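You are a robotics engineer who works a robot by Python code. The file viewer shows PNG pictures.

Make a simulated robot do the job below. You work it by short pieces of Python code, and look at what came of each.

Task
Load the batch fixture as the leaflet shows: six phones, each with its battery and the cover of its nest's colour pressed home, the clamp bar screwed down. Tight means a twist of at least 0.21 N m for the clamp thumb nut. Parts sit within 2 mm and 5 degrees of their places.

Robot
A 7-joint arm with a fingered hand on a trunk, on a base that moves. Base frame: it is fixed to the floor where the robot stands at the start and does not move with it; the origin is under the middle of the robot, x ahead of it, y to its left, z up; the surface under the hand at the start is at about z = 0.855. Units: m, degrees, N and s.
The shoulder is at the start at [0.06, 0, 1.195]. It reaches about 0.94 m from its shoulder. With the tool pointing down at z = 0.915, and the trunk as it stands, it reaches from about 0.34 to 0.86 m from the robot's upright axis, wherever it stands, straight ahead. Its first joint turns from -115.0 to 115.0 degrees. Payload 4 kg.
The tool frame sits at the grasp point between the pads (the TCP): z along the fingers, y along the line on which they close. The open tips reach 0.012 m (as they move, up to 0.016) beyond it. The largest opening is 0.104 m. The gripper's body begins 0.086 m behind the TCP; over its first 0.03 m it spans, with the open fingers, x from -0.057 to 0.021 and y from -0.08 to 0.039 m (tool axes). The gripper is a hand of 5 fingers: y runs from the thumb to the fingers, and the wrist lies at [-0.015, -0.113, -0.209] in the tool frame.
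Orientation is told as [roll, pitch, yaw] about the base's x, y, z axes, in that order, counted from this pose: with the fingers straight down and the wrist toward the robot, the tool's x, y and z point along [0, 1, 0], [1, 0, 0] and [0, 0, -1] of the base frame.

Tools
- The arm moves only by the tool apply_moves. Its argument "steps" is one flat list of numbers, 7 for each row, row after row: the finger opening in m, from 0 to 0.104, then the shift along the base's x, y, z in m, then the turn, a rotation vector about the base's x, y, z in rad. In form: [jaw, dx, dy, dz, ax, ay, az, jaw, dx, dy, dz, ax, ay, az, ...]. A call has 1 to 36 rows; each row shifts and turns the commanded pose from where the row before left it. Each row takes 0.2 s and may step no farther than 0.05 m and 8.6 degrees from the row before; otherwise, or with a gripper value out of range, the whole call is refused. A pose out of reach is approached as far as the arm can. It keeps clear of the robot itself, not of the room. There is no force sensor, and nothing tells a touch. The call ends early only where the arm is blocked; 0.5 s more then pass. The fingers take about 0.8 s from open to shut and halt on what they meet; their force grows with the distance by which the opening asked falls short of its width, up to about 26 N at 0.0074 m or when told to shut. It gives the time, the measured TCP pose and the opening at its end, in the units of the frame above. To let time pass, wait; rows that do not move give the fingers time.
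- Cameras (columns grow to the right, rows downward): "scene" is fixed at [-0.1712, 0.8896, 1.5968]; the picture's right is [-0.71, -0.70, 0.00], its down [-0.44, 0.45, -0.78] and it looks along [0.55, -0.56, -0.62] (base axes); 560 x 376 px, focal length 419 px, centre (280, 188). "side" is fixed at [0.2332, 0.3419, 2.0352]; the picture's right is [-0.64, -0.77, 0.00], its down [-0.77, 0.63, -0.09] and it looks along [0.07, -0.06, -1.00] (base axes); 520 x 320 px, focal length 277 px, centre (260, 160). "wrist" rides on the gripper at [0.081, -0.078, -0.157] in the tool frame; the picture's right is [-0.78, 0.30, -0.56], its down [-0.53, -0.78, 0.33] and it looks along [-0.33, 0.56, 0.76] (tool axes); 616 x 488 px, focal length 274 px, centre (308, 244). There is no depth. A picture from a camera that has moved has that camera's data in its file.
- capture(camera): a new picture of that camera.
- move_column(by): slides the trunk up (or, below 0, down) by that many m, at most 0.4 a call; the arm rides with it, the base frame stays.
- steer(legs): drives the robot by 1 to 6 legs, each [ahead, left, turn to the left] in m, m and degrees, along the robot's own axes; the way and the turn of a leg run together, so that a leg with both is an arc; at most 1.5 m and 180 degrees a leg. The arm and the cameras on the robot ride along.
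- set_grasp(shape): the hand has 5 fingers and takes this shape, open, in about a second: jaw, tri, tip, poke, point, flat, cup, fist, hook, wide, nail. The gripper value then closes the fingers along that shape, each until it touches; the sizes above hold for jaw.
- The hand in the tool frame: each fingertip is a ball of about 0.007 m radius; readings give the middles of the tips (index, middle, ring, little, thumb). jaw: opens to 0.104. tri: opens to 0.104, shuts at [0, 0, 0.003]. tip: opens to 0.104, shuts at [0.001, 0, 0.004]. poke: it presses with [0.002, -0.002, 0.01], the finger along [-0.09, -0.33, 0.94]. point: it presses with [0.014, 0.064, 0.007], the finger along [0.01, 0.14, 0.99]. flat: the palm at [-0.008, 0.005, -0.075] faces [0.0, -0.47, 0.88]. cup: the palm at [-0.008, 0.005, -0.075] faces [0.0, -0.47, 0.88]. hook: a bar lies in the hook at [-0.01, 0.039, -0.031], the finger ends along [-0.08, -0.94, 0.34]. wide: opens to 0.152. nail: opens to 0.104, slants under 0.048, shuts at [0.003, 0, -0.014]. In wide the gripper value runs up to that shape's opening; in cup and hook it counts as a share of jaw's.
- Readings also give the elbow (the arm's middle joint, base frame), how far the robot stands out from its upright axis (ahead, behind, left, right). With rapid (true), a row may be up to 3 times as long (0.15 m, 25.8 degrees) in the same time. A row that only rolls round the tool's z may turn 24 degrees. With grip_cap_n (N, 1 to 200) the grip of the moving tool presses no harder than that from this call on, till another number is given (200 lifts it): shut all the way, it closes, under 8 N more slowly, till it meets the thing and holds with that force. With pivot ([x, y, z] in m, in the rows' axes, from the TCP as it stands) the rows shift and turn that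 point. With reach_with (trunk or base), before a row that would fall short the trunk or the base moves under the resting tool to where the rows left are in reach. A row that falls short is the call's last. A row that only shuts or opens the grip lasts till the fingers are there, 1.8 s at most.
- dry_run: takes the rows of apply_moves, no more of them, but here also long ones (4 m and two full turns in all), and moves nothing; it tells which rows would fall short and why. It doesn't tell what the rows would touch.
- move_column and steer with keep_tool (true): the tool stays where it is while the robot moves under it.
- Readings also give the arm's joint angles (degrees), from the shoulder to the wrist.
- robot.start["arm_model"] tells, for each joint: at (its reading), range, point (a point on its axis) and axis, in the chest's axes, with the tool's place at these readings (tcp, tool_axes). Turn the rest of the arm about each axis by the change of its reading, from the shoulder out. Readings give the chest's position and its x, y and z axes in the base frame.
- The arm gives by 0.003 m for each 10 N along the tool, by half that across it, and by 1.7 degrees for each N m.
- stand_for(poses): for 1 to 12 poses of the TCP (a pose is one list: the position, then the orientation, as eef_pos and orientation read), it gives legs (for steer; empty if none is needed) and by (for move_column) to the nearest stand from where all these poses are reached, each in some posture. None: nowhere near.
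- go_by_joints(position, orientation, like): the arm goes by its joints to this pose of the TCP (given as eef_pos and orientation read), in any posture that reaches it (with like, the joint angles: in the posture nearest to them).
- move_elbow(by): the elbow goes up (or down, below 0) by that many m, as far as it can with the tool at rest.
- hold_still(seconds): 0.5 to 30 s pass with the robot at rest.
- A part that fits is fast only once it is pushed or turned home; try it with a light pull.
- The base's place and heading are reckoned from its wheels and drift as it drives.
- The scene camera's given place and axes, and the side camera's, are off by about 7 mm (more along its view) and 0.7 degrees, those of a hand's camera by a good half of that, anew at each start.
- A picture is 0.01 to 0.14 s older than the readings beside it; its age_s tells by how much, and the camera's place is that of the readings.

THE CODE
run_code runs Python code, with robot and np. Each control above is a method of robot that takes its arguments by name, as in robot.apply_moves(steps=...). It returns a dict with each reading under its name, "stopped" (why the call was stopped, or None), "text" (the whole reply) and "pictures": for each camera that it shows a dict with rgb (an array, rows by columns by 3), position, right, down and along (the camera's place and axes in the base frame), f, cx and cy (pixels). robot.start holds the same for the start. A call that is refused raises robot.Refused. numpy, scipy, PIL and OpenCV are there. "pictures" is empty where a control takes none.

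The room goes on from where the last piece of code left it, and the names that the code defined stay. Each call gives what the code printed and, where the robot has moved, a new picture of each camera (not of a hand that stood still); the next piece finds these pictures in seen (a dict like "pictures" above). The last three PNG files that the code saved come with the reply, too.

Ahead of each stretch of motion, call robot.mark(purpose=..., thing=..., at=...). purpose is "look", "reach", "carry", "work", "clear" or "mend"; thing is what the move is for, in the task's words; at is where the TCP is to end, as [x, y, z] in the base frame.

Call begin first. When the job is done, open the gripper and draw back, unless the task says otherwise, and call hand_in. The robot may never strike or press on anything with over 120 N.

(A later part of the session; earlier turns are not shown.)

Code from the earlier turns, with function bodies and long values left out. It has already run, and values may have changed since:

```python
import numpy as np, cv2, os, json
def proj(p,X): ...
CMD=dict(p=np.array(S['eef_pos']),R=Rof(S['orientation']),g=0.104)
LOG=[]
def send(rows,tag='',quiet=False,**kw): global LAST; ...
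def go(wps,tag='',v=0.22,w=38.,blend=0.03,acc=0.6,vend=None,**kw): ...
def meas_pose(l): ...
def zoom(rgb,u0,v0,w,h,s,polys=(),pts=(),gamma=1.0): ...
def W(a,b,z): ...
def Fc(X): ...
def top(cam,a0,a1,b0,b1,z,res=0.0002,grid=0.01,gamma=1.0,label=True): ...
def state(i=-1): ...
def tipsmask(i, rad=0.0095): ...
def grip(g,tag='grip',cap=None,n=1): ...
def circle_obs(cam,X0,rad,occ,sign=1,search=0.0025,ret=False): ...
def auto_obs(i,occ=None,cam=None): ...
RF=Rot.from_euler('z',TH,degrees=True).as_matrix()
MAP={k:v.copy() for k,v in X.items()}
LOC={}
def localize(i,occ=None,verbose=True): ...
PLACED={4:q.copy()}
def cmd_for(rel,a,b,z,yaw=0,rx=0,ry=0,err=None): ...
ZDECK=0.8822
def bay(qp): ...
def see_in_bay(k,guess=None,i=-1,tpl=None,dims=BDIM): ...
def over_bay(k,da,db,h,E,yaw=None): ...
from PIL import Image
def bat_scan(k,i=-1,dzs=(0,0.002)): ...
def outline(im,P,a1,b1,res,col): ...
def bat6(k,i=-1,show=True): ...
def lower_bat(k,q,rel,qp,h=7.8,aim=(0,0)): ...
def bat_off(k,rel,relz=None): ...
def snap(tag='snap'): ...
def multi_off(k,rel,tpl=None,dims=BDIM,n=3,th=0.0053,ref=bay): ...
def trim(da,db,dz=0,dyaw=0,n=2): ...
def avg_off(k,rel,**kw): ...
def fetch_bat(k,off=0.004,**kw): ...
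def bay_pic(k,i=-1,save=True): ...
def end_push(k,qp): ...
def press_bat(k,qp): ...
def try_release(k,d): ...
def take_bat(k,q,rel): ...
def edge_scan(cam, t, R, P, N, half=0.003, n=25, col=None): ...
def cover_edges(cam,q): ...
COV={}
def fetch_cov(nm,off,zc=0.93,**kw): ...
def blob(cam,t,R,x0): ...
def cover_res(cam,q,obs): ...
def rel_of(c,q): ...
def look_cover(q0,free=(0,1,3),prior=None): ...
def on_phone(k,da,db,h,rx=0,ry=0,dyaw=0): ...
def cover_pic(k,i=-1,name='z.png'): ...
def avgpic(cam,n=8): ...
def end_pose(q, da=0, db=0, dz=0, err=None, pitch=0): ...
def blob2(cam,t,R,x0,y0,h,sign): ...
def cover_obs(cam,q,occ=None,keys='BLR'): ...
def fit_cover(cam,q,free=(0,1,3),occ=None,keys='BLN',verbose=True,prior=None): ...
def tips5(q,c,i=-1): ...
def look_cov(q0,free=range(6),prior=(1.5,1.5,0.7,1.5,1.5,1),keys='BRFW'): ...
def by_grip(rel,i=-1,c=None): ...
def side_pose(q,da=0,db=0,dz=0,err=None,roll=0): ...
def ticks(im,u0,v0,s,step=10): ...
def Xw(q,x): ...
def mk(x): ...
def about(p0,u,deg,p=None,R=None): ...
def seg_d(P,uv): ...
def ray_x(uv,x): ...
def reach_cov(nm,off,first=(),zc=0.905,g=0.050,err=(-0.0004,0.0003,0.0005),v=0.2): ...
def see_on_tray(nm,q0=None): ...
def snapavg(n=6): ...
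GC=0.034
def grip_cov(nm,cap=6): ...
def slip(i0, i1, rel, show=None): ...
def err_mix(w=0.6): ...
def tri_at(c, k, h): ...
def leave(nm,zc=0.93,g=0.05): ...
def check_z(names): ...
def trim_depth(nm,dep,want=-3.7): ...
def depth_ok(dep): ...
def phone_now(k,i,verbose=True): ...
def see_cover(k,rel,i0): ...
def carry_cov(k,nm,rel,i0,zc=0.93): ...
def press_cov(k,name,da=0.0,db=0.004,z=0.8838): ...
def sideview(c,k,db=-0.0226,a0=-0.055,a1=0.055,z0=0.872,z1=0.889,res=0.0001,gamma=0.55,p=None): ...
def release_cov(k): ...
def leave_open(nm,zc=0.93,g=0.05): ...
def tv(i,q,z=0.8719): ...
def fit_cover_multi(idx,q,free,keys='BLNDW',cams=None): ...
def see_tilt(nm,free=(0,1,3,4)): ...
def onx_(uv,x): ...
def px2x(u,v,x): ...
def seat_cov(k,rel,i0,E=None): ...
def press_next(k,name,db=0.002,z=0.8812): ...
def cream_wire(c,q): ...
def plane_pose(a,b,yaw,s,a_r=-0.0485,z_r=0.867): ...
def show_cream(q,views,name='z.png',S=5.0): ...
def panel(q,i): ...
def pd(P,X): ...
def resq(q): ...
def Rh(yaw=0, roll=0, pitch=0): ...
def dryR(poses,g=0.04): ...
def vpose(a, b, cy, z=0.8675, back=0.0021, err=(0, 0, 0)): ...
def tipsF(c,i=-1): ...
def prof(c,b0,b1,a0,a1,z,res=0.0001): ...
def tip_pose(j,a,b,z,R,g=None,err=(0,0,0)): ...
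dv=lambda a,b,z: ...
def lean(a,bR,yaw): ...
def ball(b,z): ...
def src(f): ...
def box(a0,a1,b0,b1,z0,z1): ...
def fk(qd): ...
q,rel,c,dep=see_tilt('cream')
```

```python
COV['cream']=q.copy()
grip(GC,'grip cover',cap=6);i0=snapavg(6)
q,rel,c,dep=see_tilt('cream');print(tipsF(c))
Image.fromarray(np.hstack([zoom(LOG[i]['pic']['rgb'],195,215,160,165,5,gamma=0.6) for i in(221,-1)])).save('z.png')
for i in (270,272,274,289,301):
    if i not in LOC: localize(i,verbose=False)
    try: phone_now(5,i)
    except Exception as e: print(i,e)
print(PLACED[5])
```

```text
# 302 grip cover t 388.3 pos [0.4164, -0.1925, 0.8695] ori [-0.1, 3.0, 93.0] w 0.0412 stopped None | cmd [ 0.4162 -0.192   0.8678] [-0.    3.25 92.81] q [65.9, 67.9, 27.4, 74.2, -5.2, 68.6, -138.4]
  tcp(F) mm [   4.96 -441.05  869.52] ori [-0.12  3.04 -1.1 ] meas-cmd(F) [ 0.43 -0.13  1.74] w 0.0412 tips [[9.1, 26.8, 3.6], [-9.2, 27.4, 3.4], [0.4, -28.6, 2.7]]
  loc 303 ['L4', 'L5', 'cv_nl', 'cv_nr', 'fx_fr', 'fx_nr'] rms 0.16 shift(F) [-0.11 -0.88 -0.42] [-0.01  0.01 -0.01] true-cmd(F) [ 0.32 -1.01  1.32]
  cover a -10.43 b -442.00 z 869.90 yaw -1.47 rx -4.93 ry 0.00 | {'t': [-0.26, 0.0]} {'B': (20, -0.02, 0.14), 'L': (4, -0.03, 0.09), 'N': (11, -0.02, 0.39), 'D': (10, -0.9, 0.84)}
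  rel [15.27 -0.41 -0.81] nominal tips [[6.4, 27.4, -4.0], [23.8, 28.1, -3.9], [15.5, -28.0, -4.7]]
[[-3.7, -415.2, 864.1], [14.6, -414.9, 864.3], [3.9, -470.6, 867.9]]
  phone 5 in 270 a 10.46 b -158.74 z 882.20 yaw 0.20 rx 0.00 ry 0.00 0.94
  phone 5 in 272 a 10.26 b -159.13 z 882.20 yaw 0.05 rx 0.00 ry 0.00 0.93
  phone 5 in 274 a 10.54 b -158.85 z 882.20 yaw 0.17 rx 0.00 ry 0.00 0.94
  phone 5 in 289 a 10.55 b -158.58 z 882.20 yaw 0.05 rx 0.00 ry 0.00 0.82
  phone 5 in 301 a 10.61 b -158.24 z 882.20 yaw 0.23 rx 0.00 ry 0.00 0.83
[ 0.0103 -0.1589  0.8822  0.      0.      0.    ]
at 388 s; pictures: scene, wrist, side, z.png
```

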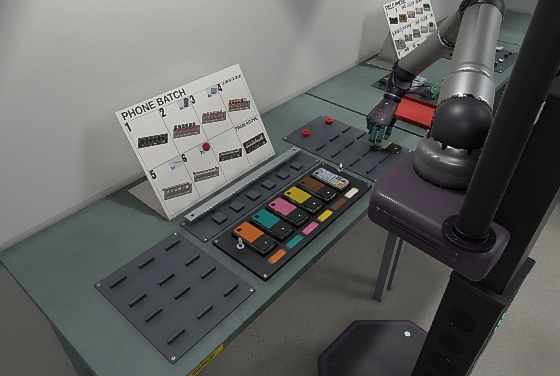

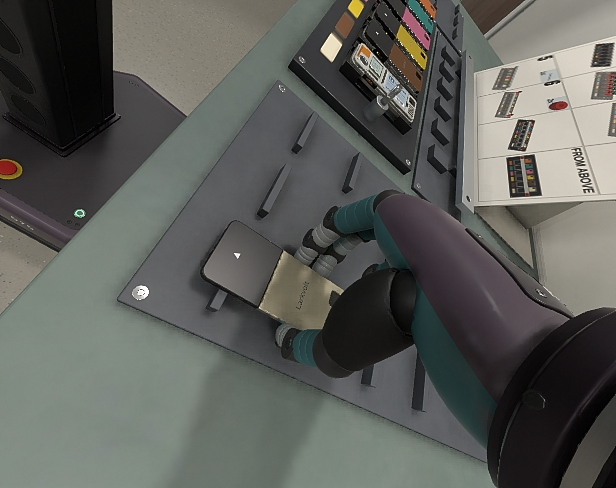

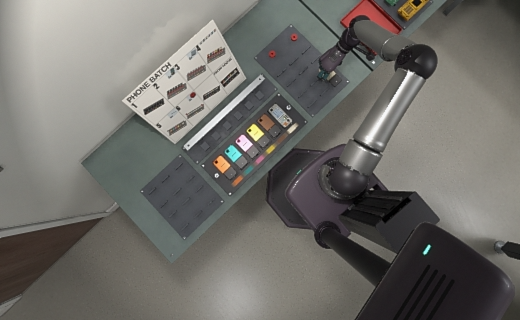

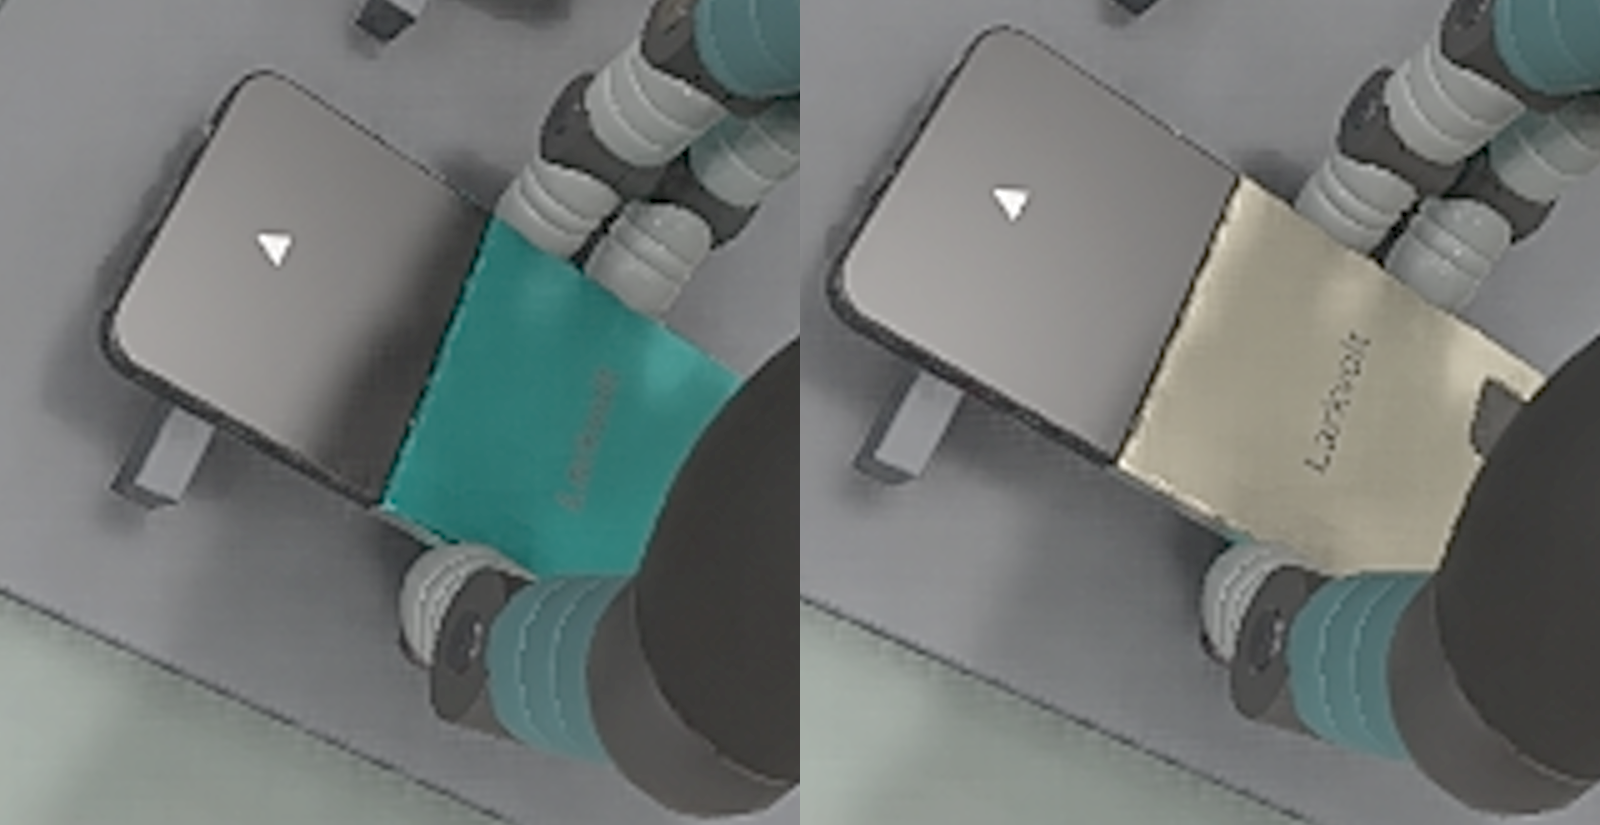

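```python
PLACED[5]=np.array([0.01042,-0.15888,ZDECK,0.12,0,0]);COV['cream']=q.copy()
off,s,c,g=carry_cov(5,'cream',rel,i0)
q=fit_cover(c,g,free=(0,1,3),occ=tipsmask(-1),keys='BLND')
tips5(np.r_[0.0097,-0.2077,0.8853,0,0,0],c)
Image.fromarray(zoom(LOG[-1]['pic']['rgb'],180,195,190,200,5,gamma=0.6)).save('a.png')
```

```text
# 304 over cream cover t 392.0 pos [0.4181, 0.0891, 0.8903] ori [1.1, -4.9, 94.2] w 0.0416 stopped None | cmd [0.4194 0.0895 0.8895] [ 1.15 -4.9  94.44] q [54.4, 59.6, 37.4, 107.2, 4.5, 44.1, -124.1]
  tcp(F) mm [  27.01 -161.41  890.58] ori [ 1.04 -4.96  0.18] meas-cmd(F) [-0.76 -1.13  1.05] w 0.0416 tips [[9.1, 26.8, 3.6], [-8.0, 26.6, 3.9], [0.7, -28.4, 3.2]]
  loc 305 ['L0', 'L1', 'L2', 'L3', 'L4', 'L5', 'bt_nr', 'fx_fr', 'fx_nr'] rms 0.18 shift(F) [-0.11  0.82  0.33] [0.09 0.06 0.05] true-cmd(F) [-0.87 -0.31  1.38]
  by grip: off [ 1.23 -2.27  9.76] [-0.15  3.15  1.25]
  triangle px [[237.29, 255.19], [237.34, 254.57]] shift [ 0.05 -0.62]
  cover a 11.41 b -160.92 z 891.96 yaw -0.24 rx 3.15 ry 1.25 | {'t': [-0.12, 0.03]} {'B': (20, 0.02, 0.14), 'L': (5, -0.03, 0.12), 'N': (9, -0.14, 0.95), 'D': (15, -0.04, 0.13)}
  tips in part frame [[7.9, 74.1, 4.6], [25.0, 74.0, 3.9], [44.0, 37.1, 69.5], [55.1, 35.3, 73.9], [16.5, 19.1, -0.1]]
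at 392 s; pictures: scene, wrist, side, a.png
```

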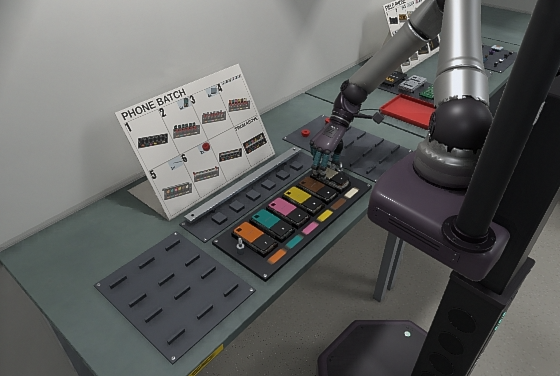

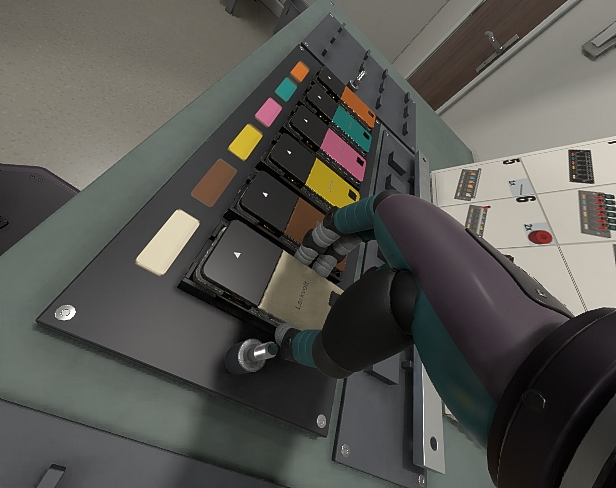

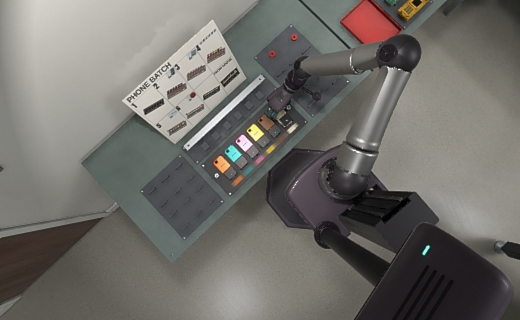

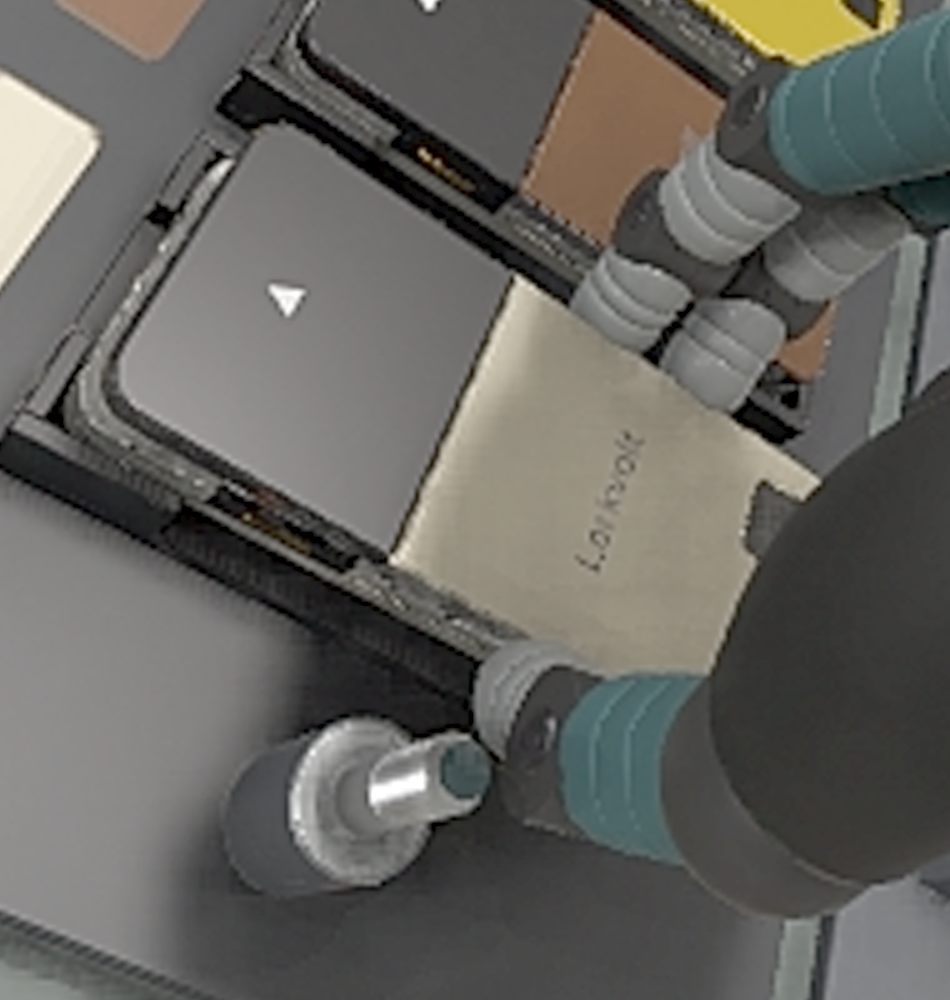

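```python
rel=rel_of(c,q);i0=len(LOG)-1
robot.mark(purpose='carry',thing='cream cover',at=list(cmd_for(rel,*on_phone(5,-0.4,0.4,2.6))[0]))
off,s,c,g=seat_cov(5,rel,i0,E=(-0.0006,0.0001,0.0007))
print([tri_at(c,5,h) for h in(1,2,3)])
Image.fromarray(np.hstack([top(LOC[i],PLACED[kk][0]-0.065,PLACED[kk][0]+0.015,PLACED[kk][1]-0.034,PLACED[kk][1]+0.034,ZDECK+0.001,res=0.00015,grid=0,gamma=0.55) for kk,i in ((3,201),(5,len(LOG)-1))])).save('z.png')
```

```text
# 306 seat cover t 394.1 pos [0.4168, 0.0909, 0.8848] ori [-0.3, -2.0, 94.6] w 0.0409 stopped None | cmd [0.4177 0.0915 0.8834] [-0.12 -1.89 94.75] q [53.1, 58.7, 36.8, 109.5, 3.5, 39.5, -123.6]
  tcp(F) mm [  25.29 -158.6   883.57] ori [-0.3  -2.    0.49] meas-cmd(F) [-0.83 -0.4   0.21] w 0.0409 tips [[9.1, 26.8, 3.6], [-8.0, 26.6, 3.9], [-0.3, -28.8, 2.5]]
  loc 307 ['L0', 'L1', 'L2', 'L3', 'L4', 'L5', 'bt_nr', 'fx_fr', 'fx_nr'] rms 0.19 shift(F) [0.44 0.77 0.37] [ 0.04  0.14 -0.07] true-cmd(F) [-0.39  0.37  0.58]
  by grip: off [-0.19  0.74  2.47] [-0.27  0.17 -0.03]
  triangle px [[237.4, 254.62], [236.97, 256.29]] shift [-0.43  1.67]
[array([0.22, 0.6 ]), array([0.03, 0.06]), array([-0.14, -0.48])]
at 394 s; pictures: scene, wrist, side, z.png
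```

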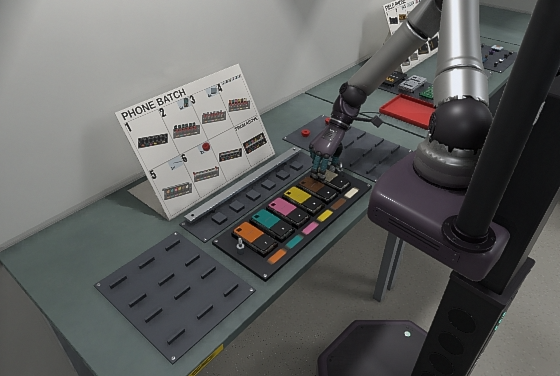

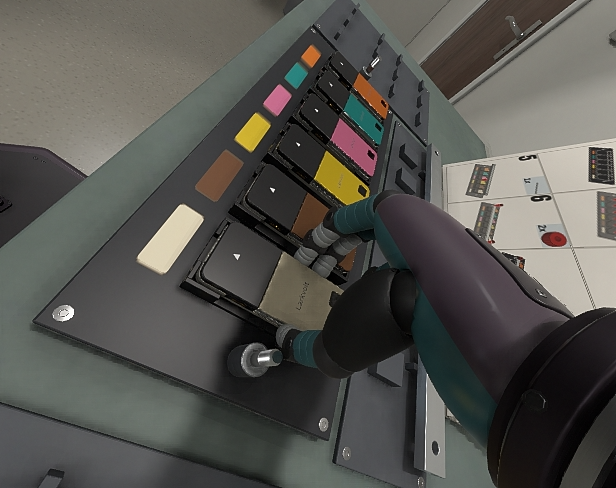

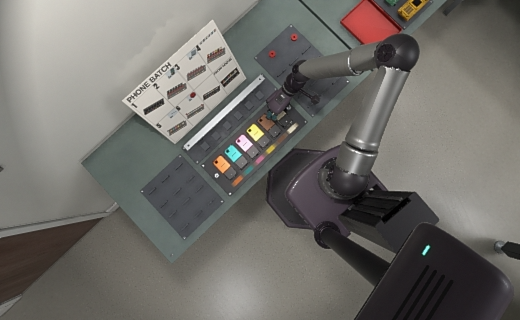

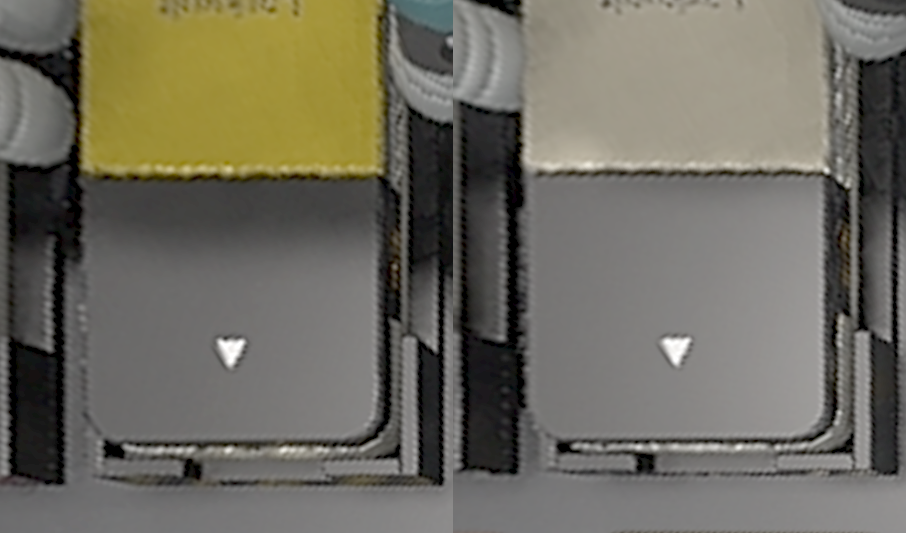

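```python
robot.mark(purpose='clear',thing='cream cover',at=list(CMD['p']))
q=release_cov(5)
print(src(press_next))
```

```text
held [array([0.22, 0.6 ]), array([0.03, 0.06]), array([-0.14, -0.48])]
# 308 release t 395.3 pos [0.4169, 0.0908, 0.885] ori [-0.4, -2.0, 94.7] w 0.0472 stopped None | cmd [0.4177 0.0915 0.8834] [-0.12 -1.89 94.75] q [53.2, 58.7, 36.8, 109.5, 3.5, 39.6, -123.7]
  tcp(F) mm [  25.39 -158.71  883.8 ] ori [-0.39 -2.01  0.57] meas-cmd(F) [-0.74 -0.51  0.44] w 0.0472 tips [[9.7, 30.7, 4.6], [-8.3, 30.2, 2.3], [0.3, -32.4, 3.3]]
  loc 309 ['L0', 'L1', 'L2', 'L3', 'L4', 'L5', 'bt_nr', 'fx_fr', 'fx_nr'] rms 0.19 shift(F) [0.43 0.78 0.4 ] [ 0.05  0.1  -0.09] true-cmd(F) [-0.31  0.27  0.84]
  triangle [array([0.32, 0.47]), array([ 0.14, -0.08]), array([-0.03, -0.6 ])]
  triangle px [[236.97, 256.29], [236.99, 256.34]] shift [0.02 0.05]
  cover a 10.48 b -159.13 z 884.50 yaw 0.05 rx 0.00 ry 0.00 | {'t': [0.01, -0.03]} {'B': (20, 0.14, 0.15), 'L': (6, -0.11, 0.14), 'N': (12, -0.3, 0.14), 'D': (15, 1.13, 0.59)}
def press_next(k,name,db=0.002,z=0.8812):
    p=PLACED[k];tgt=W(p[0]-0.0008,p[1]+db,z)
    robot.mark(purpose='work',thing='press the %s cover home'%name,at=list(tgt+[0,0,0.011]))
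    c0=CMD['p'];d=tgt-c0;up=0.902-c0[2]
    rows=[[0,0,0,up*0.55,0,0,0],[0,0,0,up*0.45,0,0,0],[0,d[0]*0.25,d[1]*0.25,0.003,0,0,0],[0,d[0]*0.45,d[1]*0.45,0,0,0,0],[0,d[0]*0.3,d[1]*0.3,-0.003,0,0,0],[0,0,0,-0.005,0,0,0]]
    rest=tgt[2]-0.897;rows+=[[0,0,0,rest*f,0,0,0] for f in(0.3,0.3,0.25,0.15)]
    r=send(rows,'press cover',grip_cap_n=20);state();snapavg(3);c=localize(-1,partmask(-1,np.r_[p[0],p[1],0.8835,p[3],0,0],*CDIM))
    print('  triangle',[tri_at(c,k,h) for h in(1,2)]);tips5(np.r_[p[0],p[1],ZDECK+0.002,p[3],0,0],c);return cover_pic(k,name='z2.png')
at 395 s; pictures: scene, wrist, side, z.png
```

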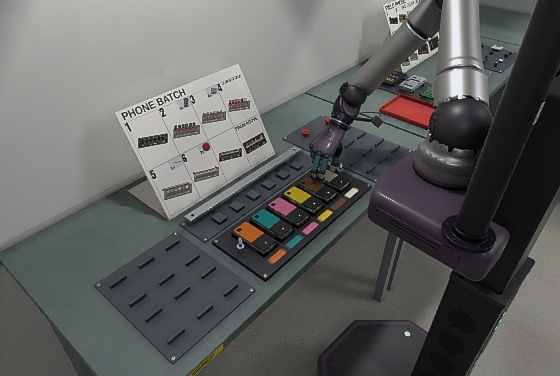

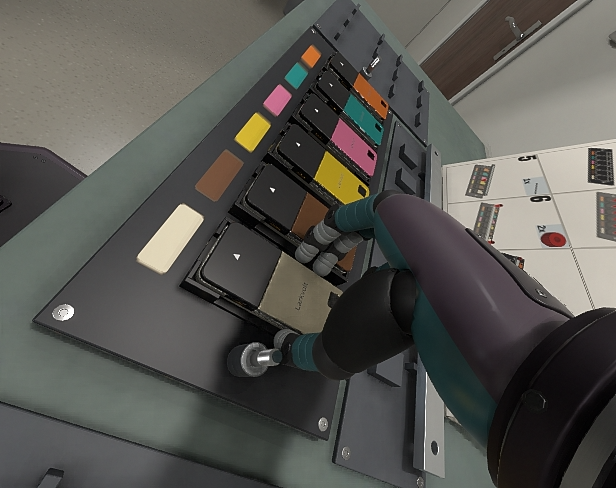

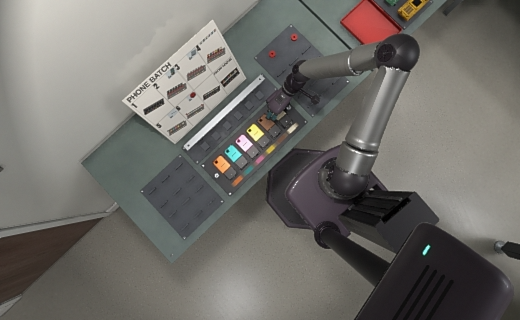

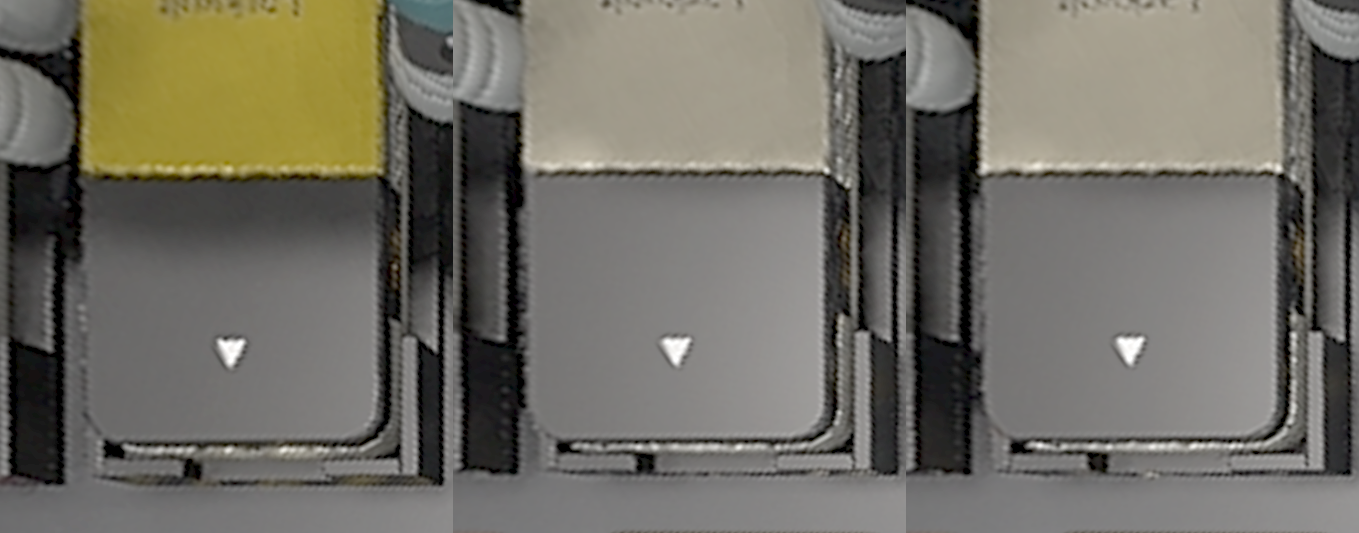

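```python
im=press_cov(5,'cream',db=0.002,z=0.8815)
for i,l in enumerate(LOG):
    if l['tag'].startswith('press cover'):
        t,R=meas_pose(l);print(i,(Fc(t)*1e3).round(1),(((t-l['cmd_p'])@RF)*1e3).round(1))
```

```text
# 310 press cover t 397.9 pos [0.4023, 0.087, 0.895] ori [-0.4, 1.1, 93.7] w 0.0 stopped None | cmd [0.4022 0.0914 0.8815] [ 0.    0.   94.07] q [52.9, 54.4, 36.0, 113.5, 4.2, 36.8, -122.7]
  tcp(F) mm [  11.66 -161.91  893.72] ori [-0.41  1.1  -0.42] meas-cmd(F) [ 0.94 -4.73 12.22] w 0.0 tips [[8.2, -1.2, 2.8], [-9.4, 1.4, 0.7], [0.0, -9.9, 4.1]]
  loc 311 ['L0', 'L1', 'L2', 'L3', 'L4', 'L5', 'bt_fr', 'bt_nr', 'cv_nl', 'fx_fr', 'fx_nr'] rms 0.17 shift(F) [-0.07  0.61  0.47] [ 0.07  0.08 -0.01] true-cmd(F) [ 0.87 -4.12 12.69]
  triangle [array([0.38, 0.28]), array([ 0.11, -0.16])]
  tips in part frame [[-7.0, -3.6, 7.2], [10.6, -1.1, 9.3], [25.7, -8.4, 66.6], [37.3, -10.0, 72.7], [1.1, -12.4, 6.1]]
182 [  10.3 -101.8  895.2] [-0.3 -4.6 13. ]
184 [  6.2 -89.1 893.4] [-4.4 -0.8  9.7]
202 [ 11.3 -30.2 895.8] [ 0.2 -3.1 12. ]
230 [ 12.   96.3 893.2] [ 1.  -3.7  8.9]
232 [ 12.   35.6 892.4] [0.8 0.  8.1]
234 [ 12.   35.7 892.3] [ 0.9  0.1 11.8]
254 [  9.  159.2 895.2] [ 0.  -2.4 13.7]
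256 [ 11.1  98.  893.5] [ 1.1 -0.9 12.3]
310 [  11.7 -161.9  893.7] [ 0.9 -4.7 12.2]
at 398 s; pictures: scene, wrist, side, z.png
```

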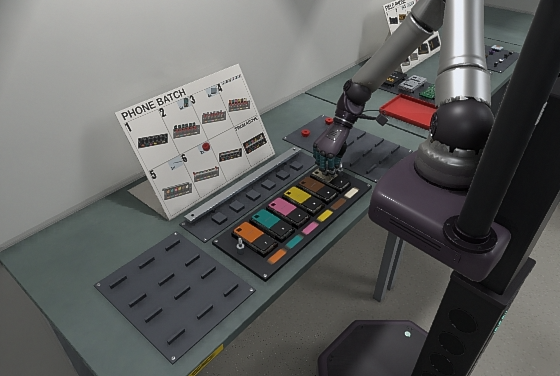

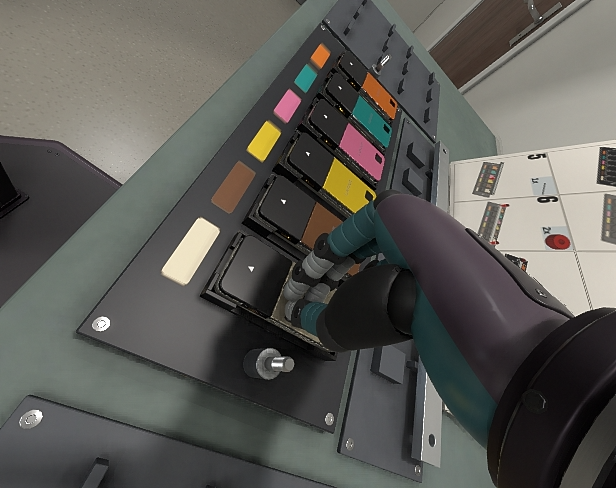

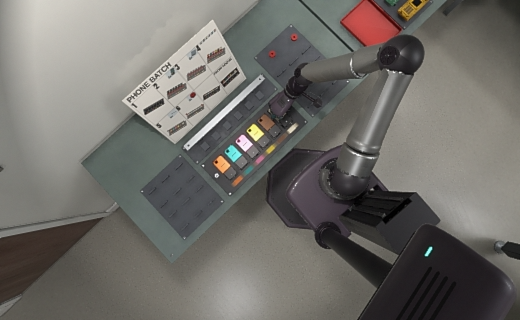

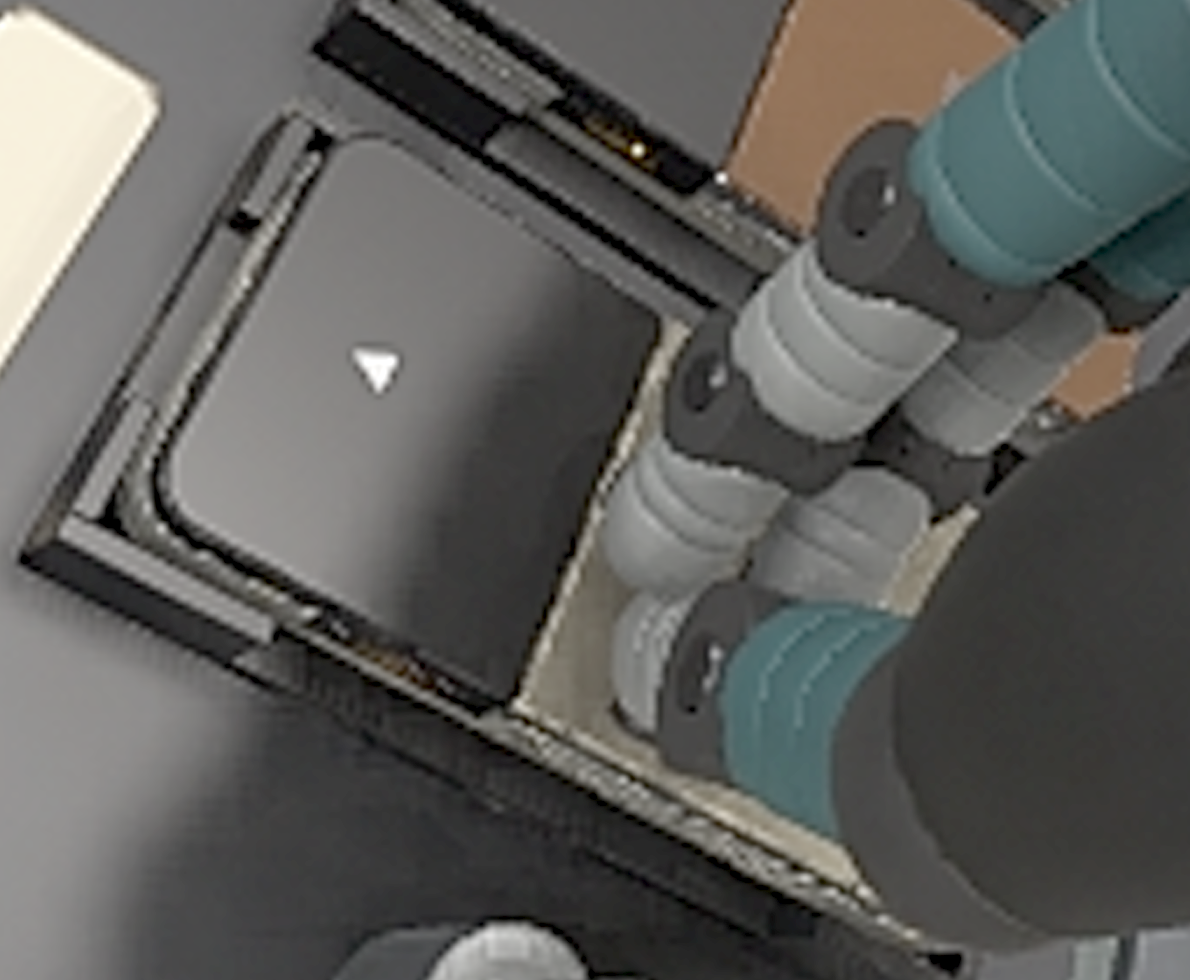

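```python
print({k:(Fc(v)*1e3).round(1).tolist() for k,v in MAP.items()})
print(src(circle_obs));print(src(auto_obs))
c=LOC[311]
Image.fromarray(zoom(c['rgb'],330,330,130,158,7,gamma=0.7)).save('a.png')
Image.fromarray(zoom(c['rgb'],380,100,100,140,8,gamma=0.7)).save('b.png')
# which views show the bar best
for i in sorted(LOC):
    cc=LOC[i];u=proj(cc,W(0.185,0.0,0.877));d=np.linalg.norm(np.array(cc['position'])-W(0.185,0,0.877))
    if LOG[i]['tag']!='snap' or d>0.33: continue
    print(i,(Fc(np.array(cc['position']))*1e3).round(0),u.round(0),end=' | ')
```

```text
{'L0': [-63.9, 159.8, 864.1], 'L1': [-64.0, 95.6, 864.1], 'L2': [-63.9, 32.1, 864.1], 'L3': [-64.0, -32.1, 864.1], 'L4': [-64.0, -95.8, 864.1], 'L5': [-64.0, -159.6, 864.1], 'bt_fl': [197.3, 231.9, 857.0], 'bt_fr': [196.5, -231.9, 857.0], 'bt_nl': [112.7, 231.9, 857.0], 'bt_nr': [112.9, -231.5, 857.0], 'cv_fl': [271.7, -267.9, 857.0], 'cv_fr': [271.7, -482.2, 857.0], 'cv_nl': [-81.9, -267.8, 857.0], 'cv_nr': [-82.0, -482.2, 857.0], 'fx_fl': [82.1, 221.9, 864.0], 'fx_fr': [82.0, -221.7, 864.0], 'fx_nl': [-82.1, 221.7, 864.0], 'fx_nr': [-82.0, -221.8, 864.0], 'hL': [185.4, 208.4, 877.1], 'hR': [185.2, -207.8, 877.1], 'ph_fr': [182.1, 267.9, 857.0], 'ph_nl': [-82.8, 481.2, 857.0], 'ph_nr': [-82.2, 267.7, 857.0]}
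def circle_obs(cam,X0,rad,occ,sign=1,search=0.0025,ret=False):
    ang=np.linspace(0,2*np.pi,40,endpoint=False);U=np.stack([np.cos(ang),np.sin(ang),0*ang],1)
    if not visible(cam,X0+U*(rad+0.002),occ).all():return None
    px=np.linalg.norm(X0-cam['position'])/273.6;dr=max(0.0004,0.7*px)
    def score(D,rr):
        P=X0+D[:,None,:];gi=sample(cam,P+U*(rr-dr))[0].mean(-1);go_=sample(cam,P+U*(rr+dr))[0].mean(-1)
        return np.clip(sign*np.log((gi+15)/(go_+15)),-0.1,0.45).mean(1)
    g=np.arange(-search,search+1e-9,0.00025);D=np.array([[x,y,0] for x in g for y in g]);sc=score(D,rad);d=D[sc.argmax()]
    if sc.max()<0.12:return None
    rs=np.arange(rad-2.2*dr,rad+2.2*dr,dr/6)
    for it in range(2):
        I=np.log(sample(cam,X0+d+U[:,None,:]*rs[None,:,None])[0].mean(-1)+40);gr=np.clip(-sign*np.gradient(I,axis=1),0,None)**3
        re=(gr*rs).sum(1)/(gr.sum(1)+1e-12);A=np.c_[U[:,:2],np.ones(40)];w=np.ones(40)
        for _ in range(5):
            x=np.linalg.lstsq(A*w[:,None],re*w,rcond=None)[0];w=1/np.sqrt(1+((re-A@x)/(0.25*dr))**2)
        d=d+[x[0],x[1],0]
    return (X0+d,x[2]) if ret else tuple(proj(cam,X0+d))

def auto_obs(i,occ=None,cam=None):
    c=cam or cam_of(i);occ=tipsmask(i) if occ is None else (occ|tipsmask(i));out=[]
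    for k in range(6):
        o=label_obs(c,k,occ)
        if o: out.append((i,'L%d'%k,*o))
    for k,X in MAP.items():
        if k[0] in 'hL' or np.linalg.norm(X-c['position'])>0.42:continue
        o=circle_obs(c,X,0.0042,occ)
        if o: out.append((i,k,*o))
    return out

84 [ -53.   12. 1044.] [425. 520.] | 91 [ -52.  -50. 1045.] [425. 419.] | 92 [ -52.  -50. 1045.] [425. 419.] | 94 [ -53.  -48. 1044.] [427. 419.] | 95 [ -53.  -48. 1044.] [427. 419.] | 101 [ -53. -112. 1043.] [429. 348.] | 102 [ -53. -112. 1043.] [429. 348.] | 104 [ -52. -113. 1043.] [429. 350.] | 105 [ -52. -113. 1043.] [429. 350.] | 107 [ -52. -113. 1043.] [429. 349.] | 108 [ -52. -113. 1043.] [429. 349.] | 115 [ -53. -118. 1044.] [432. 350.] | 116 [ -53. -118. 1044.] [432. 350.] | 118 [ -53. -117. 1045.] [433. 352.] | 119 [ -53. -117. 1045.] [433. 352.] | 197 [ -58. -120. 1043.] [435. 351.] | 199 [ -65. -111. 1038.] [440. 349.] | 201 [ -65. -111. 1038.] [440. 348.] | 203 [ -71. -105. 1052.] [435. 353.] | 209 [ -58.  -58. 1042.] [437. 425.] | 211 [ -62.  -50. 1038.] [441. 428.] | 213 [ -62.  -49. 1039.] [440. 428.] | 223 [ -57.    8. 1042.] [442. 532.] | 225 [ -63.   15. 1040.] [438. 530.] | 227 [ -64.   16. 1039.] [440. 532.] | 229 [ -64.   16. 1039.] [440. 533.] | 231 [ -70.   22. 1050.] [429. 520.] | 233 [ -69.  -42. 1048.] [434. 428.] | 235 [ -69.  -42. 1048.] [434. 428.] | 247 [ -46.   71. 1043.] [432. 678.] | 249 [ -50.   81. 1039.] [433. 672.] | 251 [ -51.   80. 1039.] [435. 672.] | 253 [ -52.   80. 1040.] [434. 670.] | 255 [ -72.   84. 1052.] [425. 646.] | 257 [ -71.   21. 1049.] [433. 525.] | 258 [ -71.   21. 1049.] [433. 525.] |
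at 398 s; pictures: a.png, b.png
```

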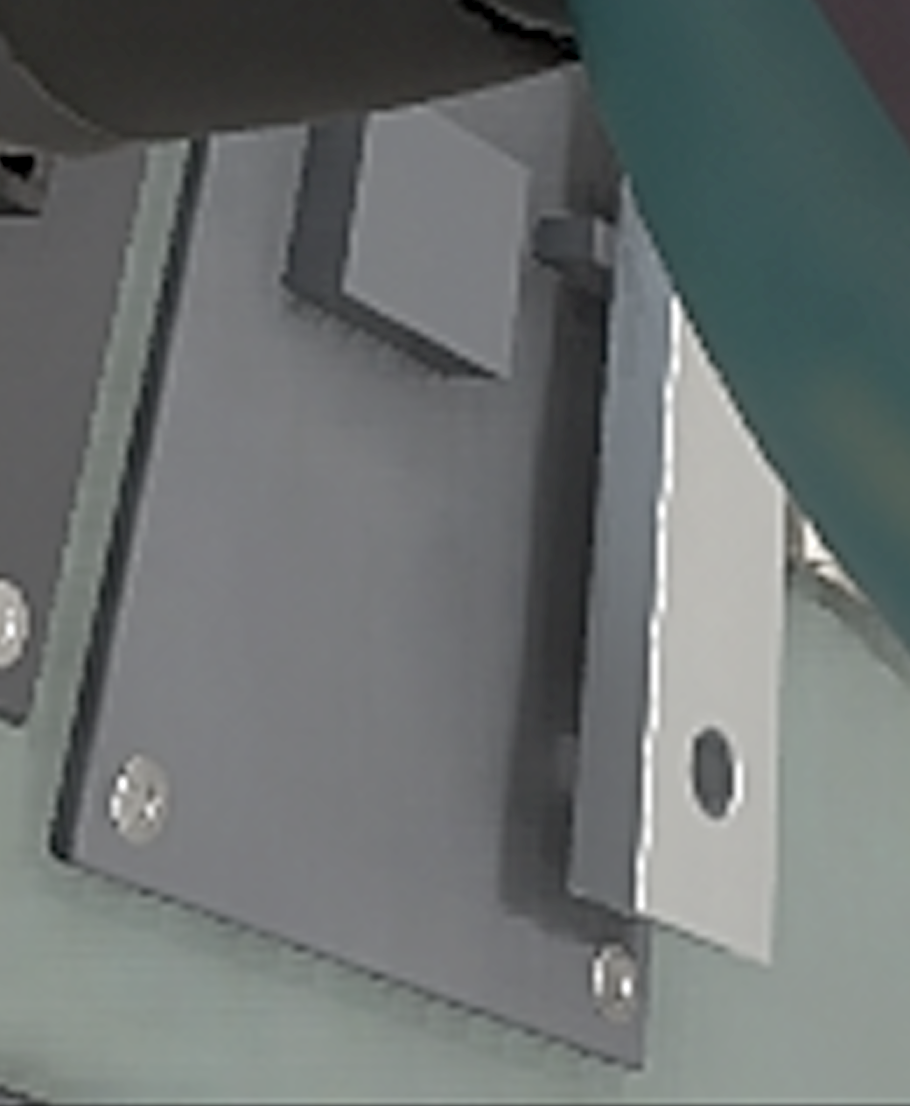

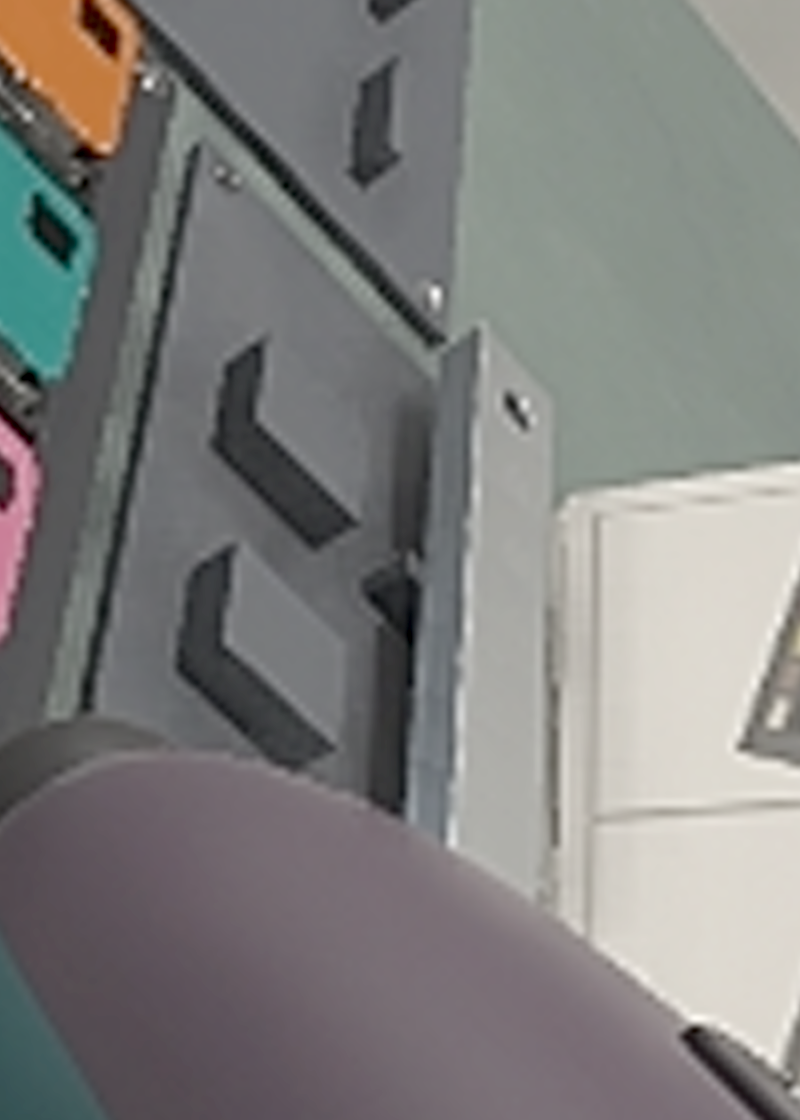

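```python
def bestviews(X,n=6,rad=0.02,skip=()):
    out=[]
    for i in sorted(LOC):
        cc=LOC[i];P=X+np.array([[rad,0,0],[-rad,0,0],[0,rad,0],[0,-rad,0],[0,0,0]])
        u=proj(cc,P);dv=(X-np.array(cc['position']))
        if dv@np.array(cc['along'])<0.05 or (u<4).any() or (u[:,0]>612).any() or (u[:,1]>484).any():continue
        m=tipsmask(i)
        if m[u[:,1].astype(int),u[:,0].astype(int)].any():continue
        ar=np.linalg.norm(np.cross(np.r_[u[0]-u[1],0],np.r_[u[2]-u[3],0]))
        out.append((ar,i))
    out.sort(reverse=True);sel=[]
    for ar,i in out:
        if all(np.linalg.norm(np.array(LOC[i]['position'])-LOC[j]['position'])>0.02 for j in sel): sel.append(i)
    return sel[:n]
rowsim=[]
for nm,X in (('hL',MAP['hL']),('hR',MAP['hR'])):
    vs=bestviews(X,5,0.012);f=Fc(X);print(nm,vs,[(Fc(np.array(LOC[i]['position']))*1e3).round(0).tolist() for i in vs])
    ims=[top(LOC[i],f[0]-0.03,f[0]+0.02,f[1]-0.022,f[1]+0.022,0.877,res=0.000125,grid=0.005,gamma=0.8,label=False) for i in vs]
    while len(ims)<5: ims.append(np.zeros_like(ims[0]))
    rowsim.append(np.hstack(ims))
Image.fromarray(np.vstack(rowsim)).save('a.png')
```

```text
hL [89, 99, 38, 125, 185] [[61.0, -50.0, 1028.0], [52.0, -109.0, 1027.0], [-62.0, -110.0, 1037.0], [62.0, -179.0, 1028.0], [-74.0, -166.0, 1050.0]]
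hR [147, 160, 27, 311, 161] [[-48.0, -251.0, 1046.0], [-71.0, -356.0, 1053.0], [-64.0, -252.0, 1030.0], [-70.0, -235.0, 1051.0], [-18.0, -441.0, 1051.0]]
at 398 s; pictures: a.png
```

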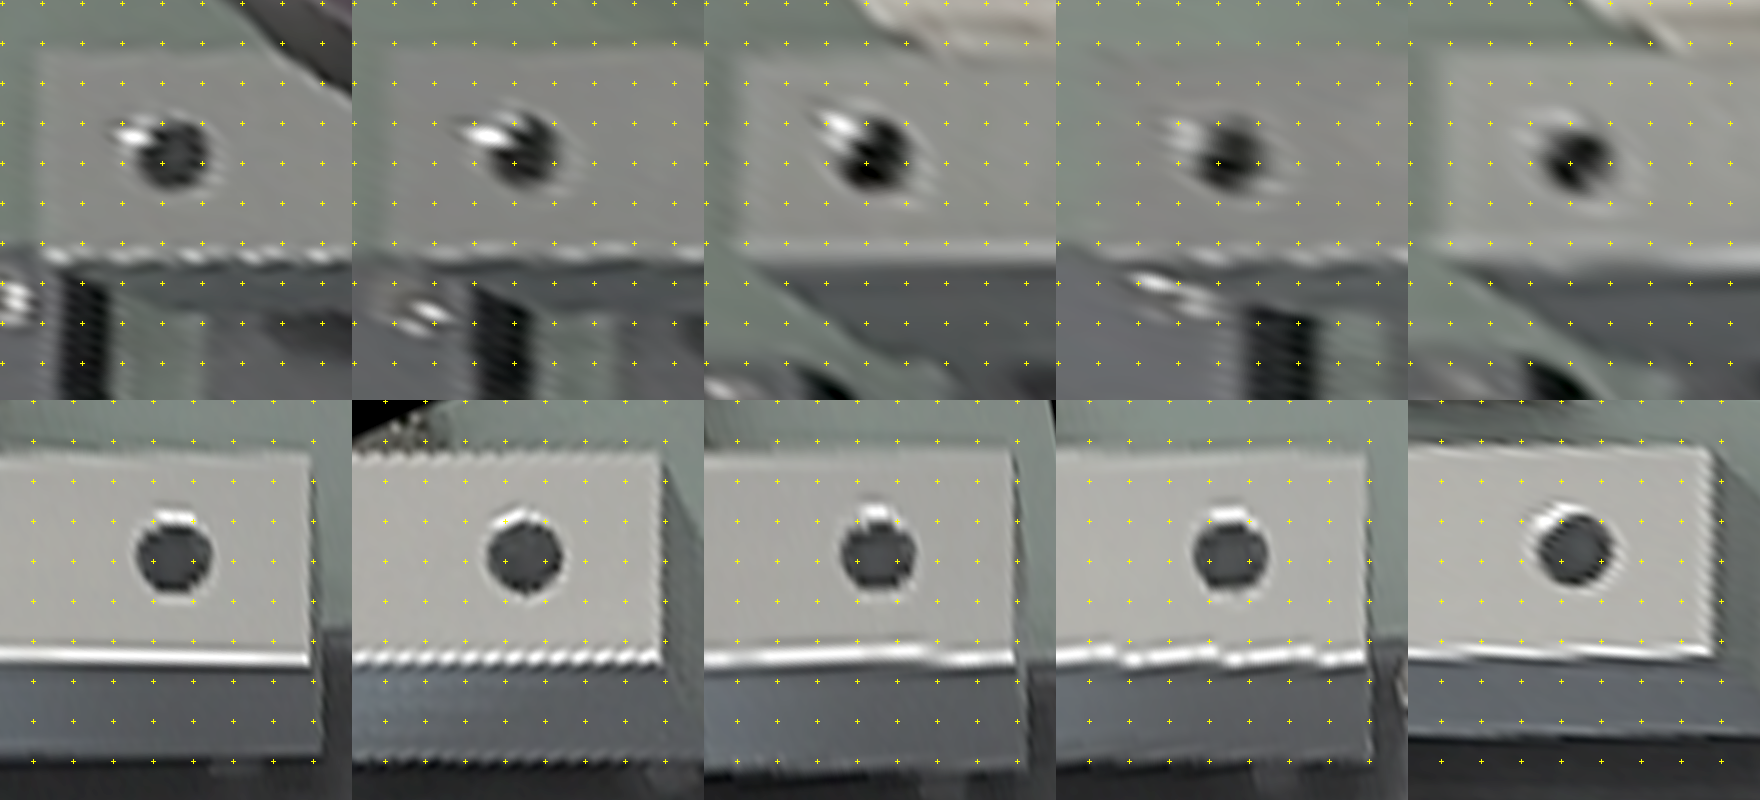

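```python
ims=[]
for i in (303,301,311,185):
    print(i,(Fc(np.array(LOC[i]['position']))*1e3).round(0))
for i in (160,161,303,215):
    ims.append(cv2.resize(LOC[i]['rgb'],None,fx=1.5,fy=1.5,interpolation=cv2.INTER_CUBIC))
Image.fromarray(np.vstack([np.hstack(ims[:2]),np.hstack(ims[2:])])).save('a.png')
S0=avgpic('scene',8);D0=avgpic('side',8)
Image.fromarray(zoom(S0['rgb'],100,50,290,250,5,gamma=0.8)).save('b.png')
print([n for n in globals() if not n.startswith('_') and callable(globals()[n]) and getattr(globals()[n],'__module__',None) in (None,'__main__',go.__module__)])
```

```text
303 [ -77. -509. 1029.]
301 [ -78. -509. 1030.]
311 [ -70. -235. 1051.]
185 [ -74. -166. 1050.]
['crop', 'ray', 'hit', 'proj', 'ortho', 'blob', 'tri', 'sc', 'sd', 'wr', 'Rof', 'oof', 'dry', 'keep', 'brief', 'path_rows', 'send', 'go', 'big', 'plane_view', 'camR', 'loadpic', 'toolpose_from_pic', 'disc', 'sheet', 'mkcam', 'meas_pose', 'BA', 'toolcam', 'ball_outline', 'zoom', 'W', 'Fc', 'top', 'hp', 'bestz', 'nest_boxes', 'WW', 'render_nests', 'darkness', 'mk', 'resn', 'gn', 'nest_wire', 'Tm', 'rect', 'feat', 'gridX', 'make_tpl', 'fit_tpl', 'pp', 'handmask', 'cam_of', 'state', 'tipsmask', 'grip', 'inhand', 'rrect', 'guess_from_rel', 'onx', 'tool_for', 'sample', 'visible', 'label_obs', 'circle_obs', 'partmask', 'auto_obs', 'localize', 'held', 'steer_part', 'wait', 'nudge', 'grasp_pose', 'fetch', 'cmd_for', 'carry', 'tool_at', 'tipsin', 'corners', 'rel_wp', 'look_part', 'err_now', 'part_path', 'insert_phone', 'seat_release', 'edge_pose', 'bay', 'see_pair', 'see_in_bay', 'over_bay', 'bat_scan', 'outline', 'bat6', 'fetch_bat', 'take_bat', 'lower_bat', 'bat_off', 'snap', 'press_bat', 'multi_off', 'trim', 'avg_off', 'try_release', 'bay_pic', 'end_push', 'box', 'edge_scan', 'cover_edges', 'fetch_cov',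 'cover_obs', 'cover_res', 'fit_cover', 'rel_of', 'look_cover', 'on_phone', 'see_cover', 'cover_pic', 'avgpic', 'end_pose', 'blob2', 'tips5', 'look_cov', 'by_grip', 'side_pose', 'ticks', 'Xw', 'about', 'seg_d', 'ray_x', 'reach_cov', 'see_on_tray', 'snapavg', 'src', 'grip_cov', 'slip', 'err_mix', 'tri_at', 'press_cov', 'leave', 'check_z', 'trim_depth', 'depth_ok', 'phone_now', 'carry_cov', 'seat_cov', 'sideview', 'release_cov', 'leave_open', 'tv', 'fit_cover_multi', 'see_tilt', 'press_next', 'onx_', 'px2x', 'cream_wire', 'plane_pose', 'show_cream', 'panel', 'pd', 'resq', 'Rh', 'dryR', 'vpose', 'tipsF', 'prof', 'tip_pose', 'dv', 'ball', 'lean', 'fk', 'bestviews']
at 398 s; pictures: a.png, b.png
```

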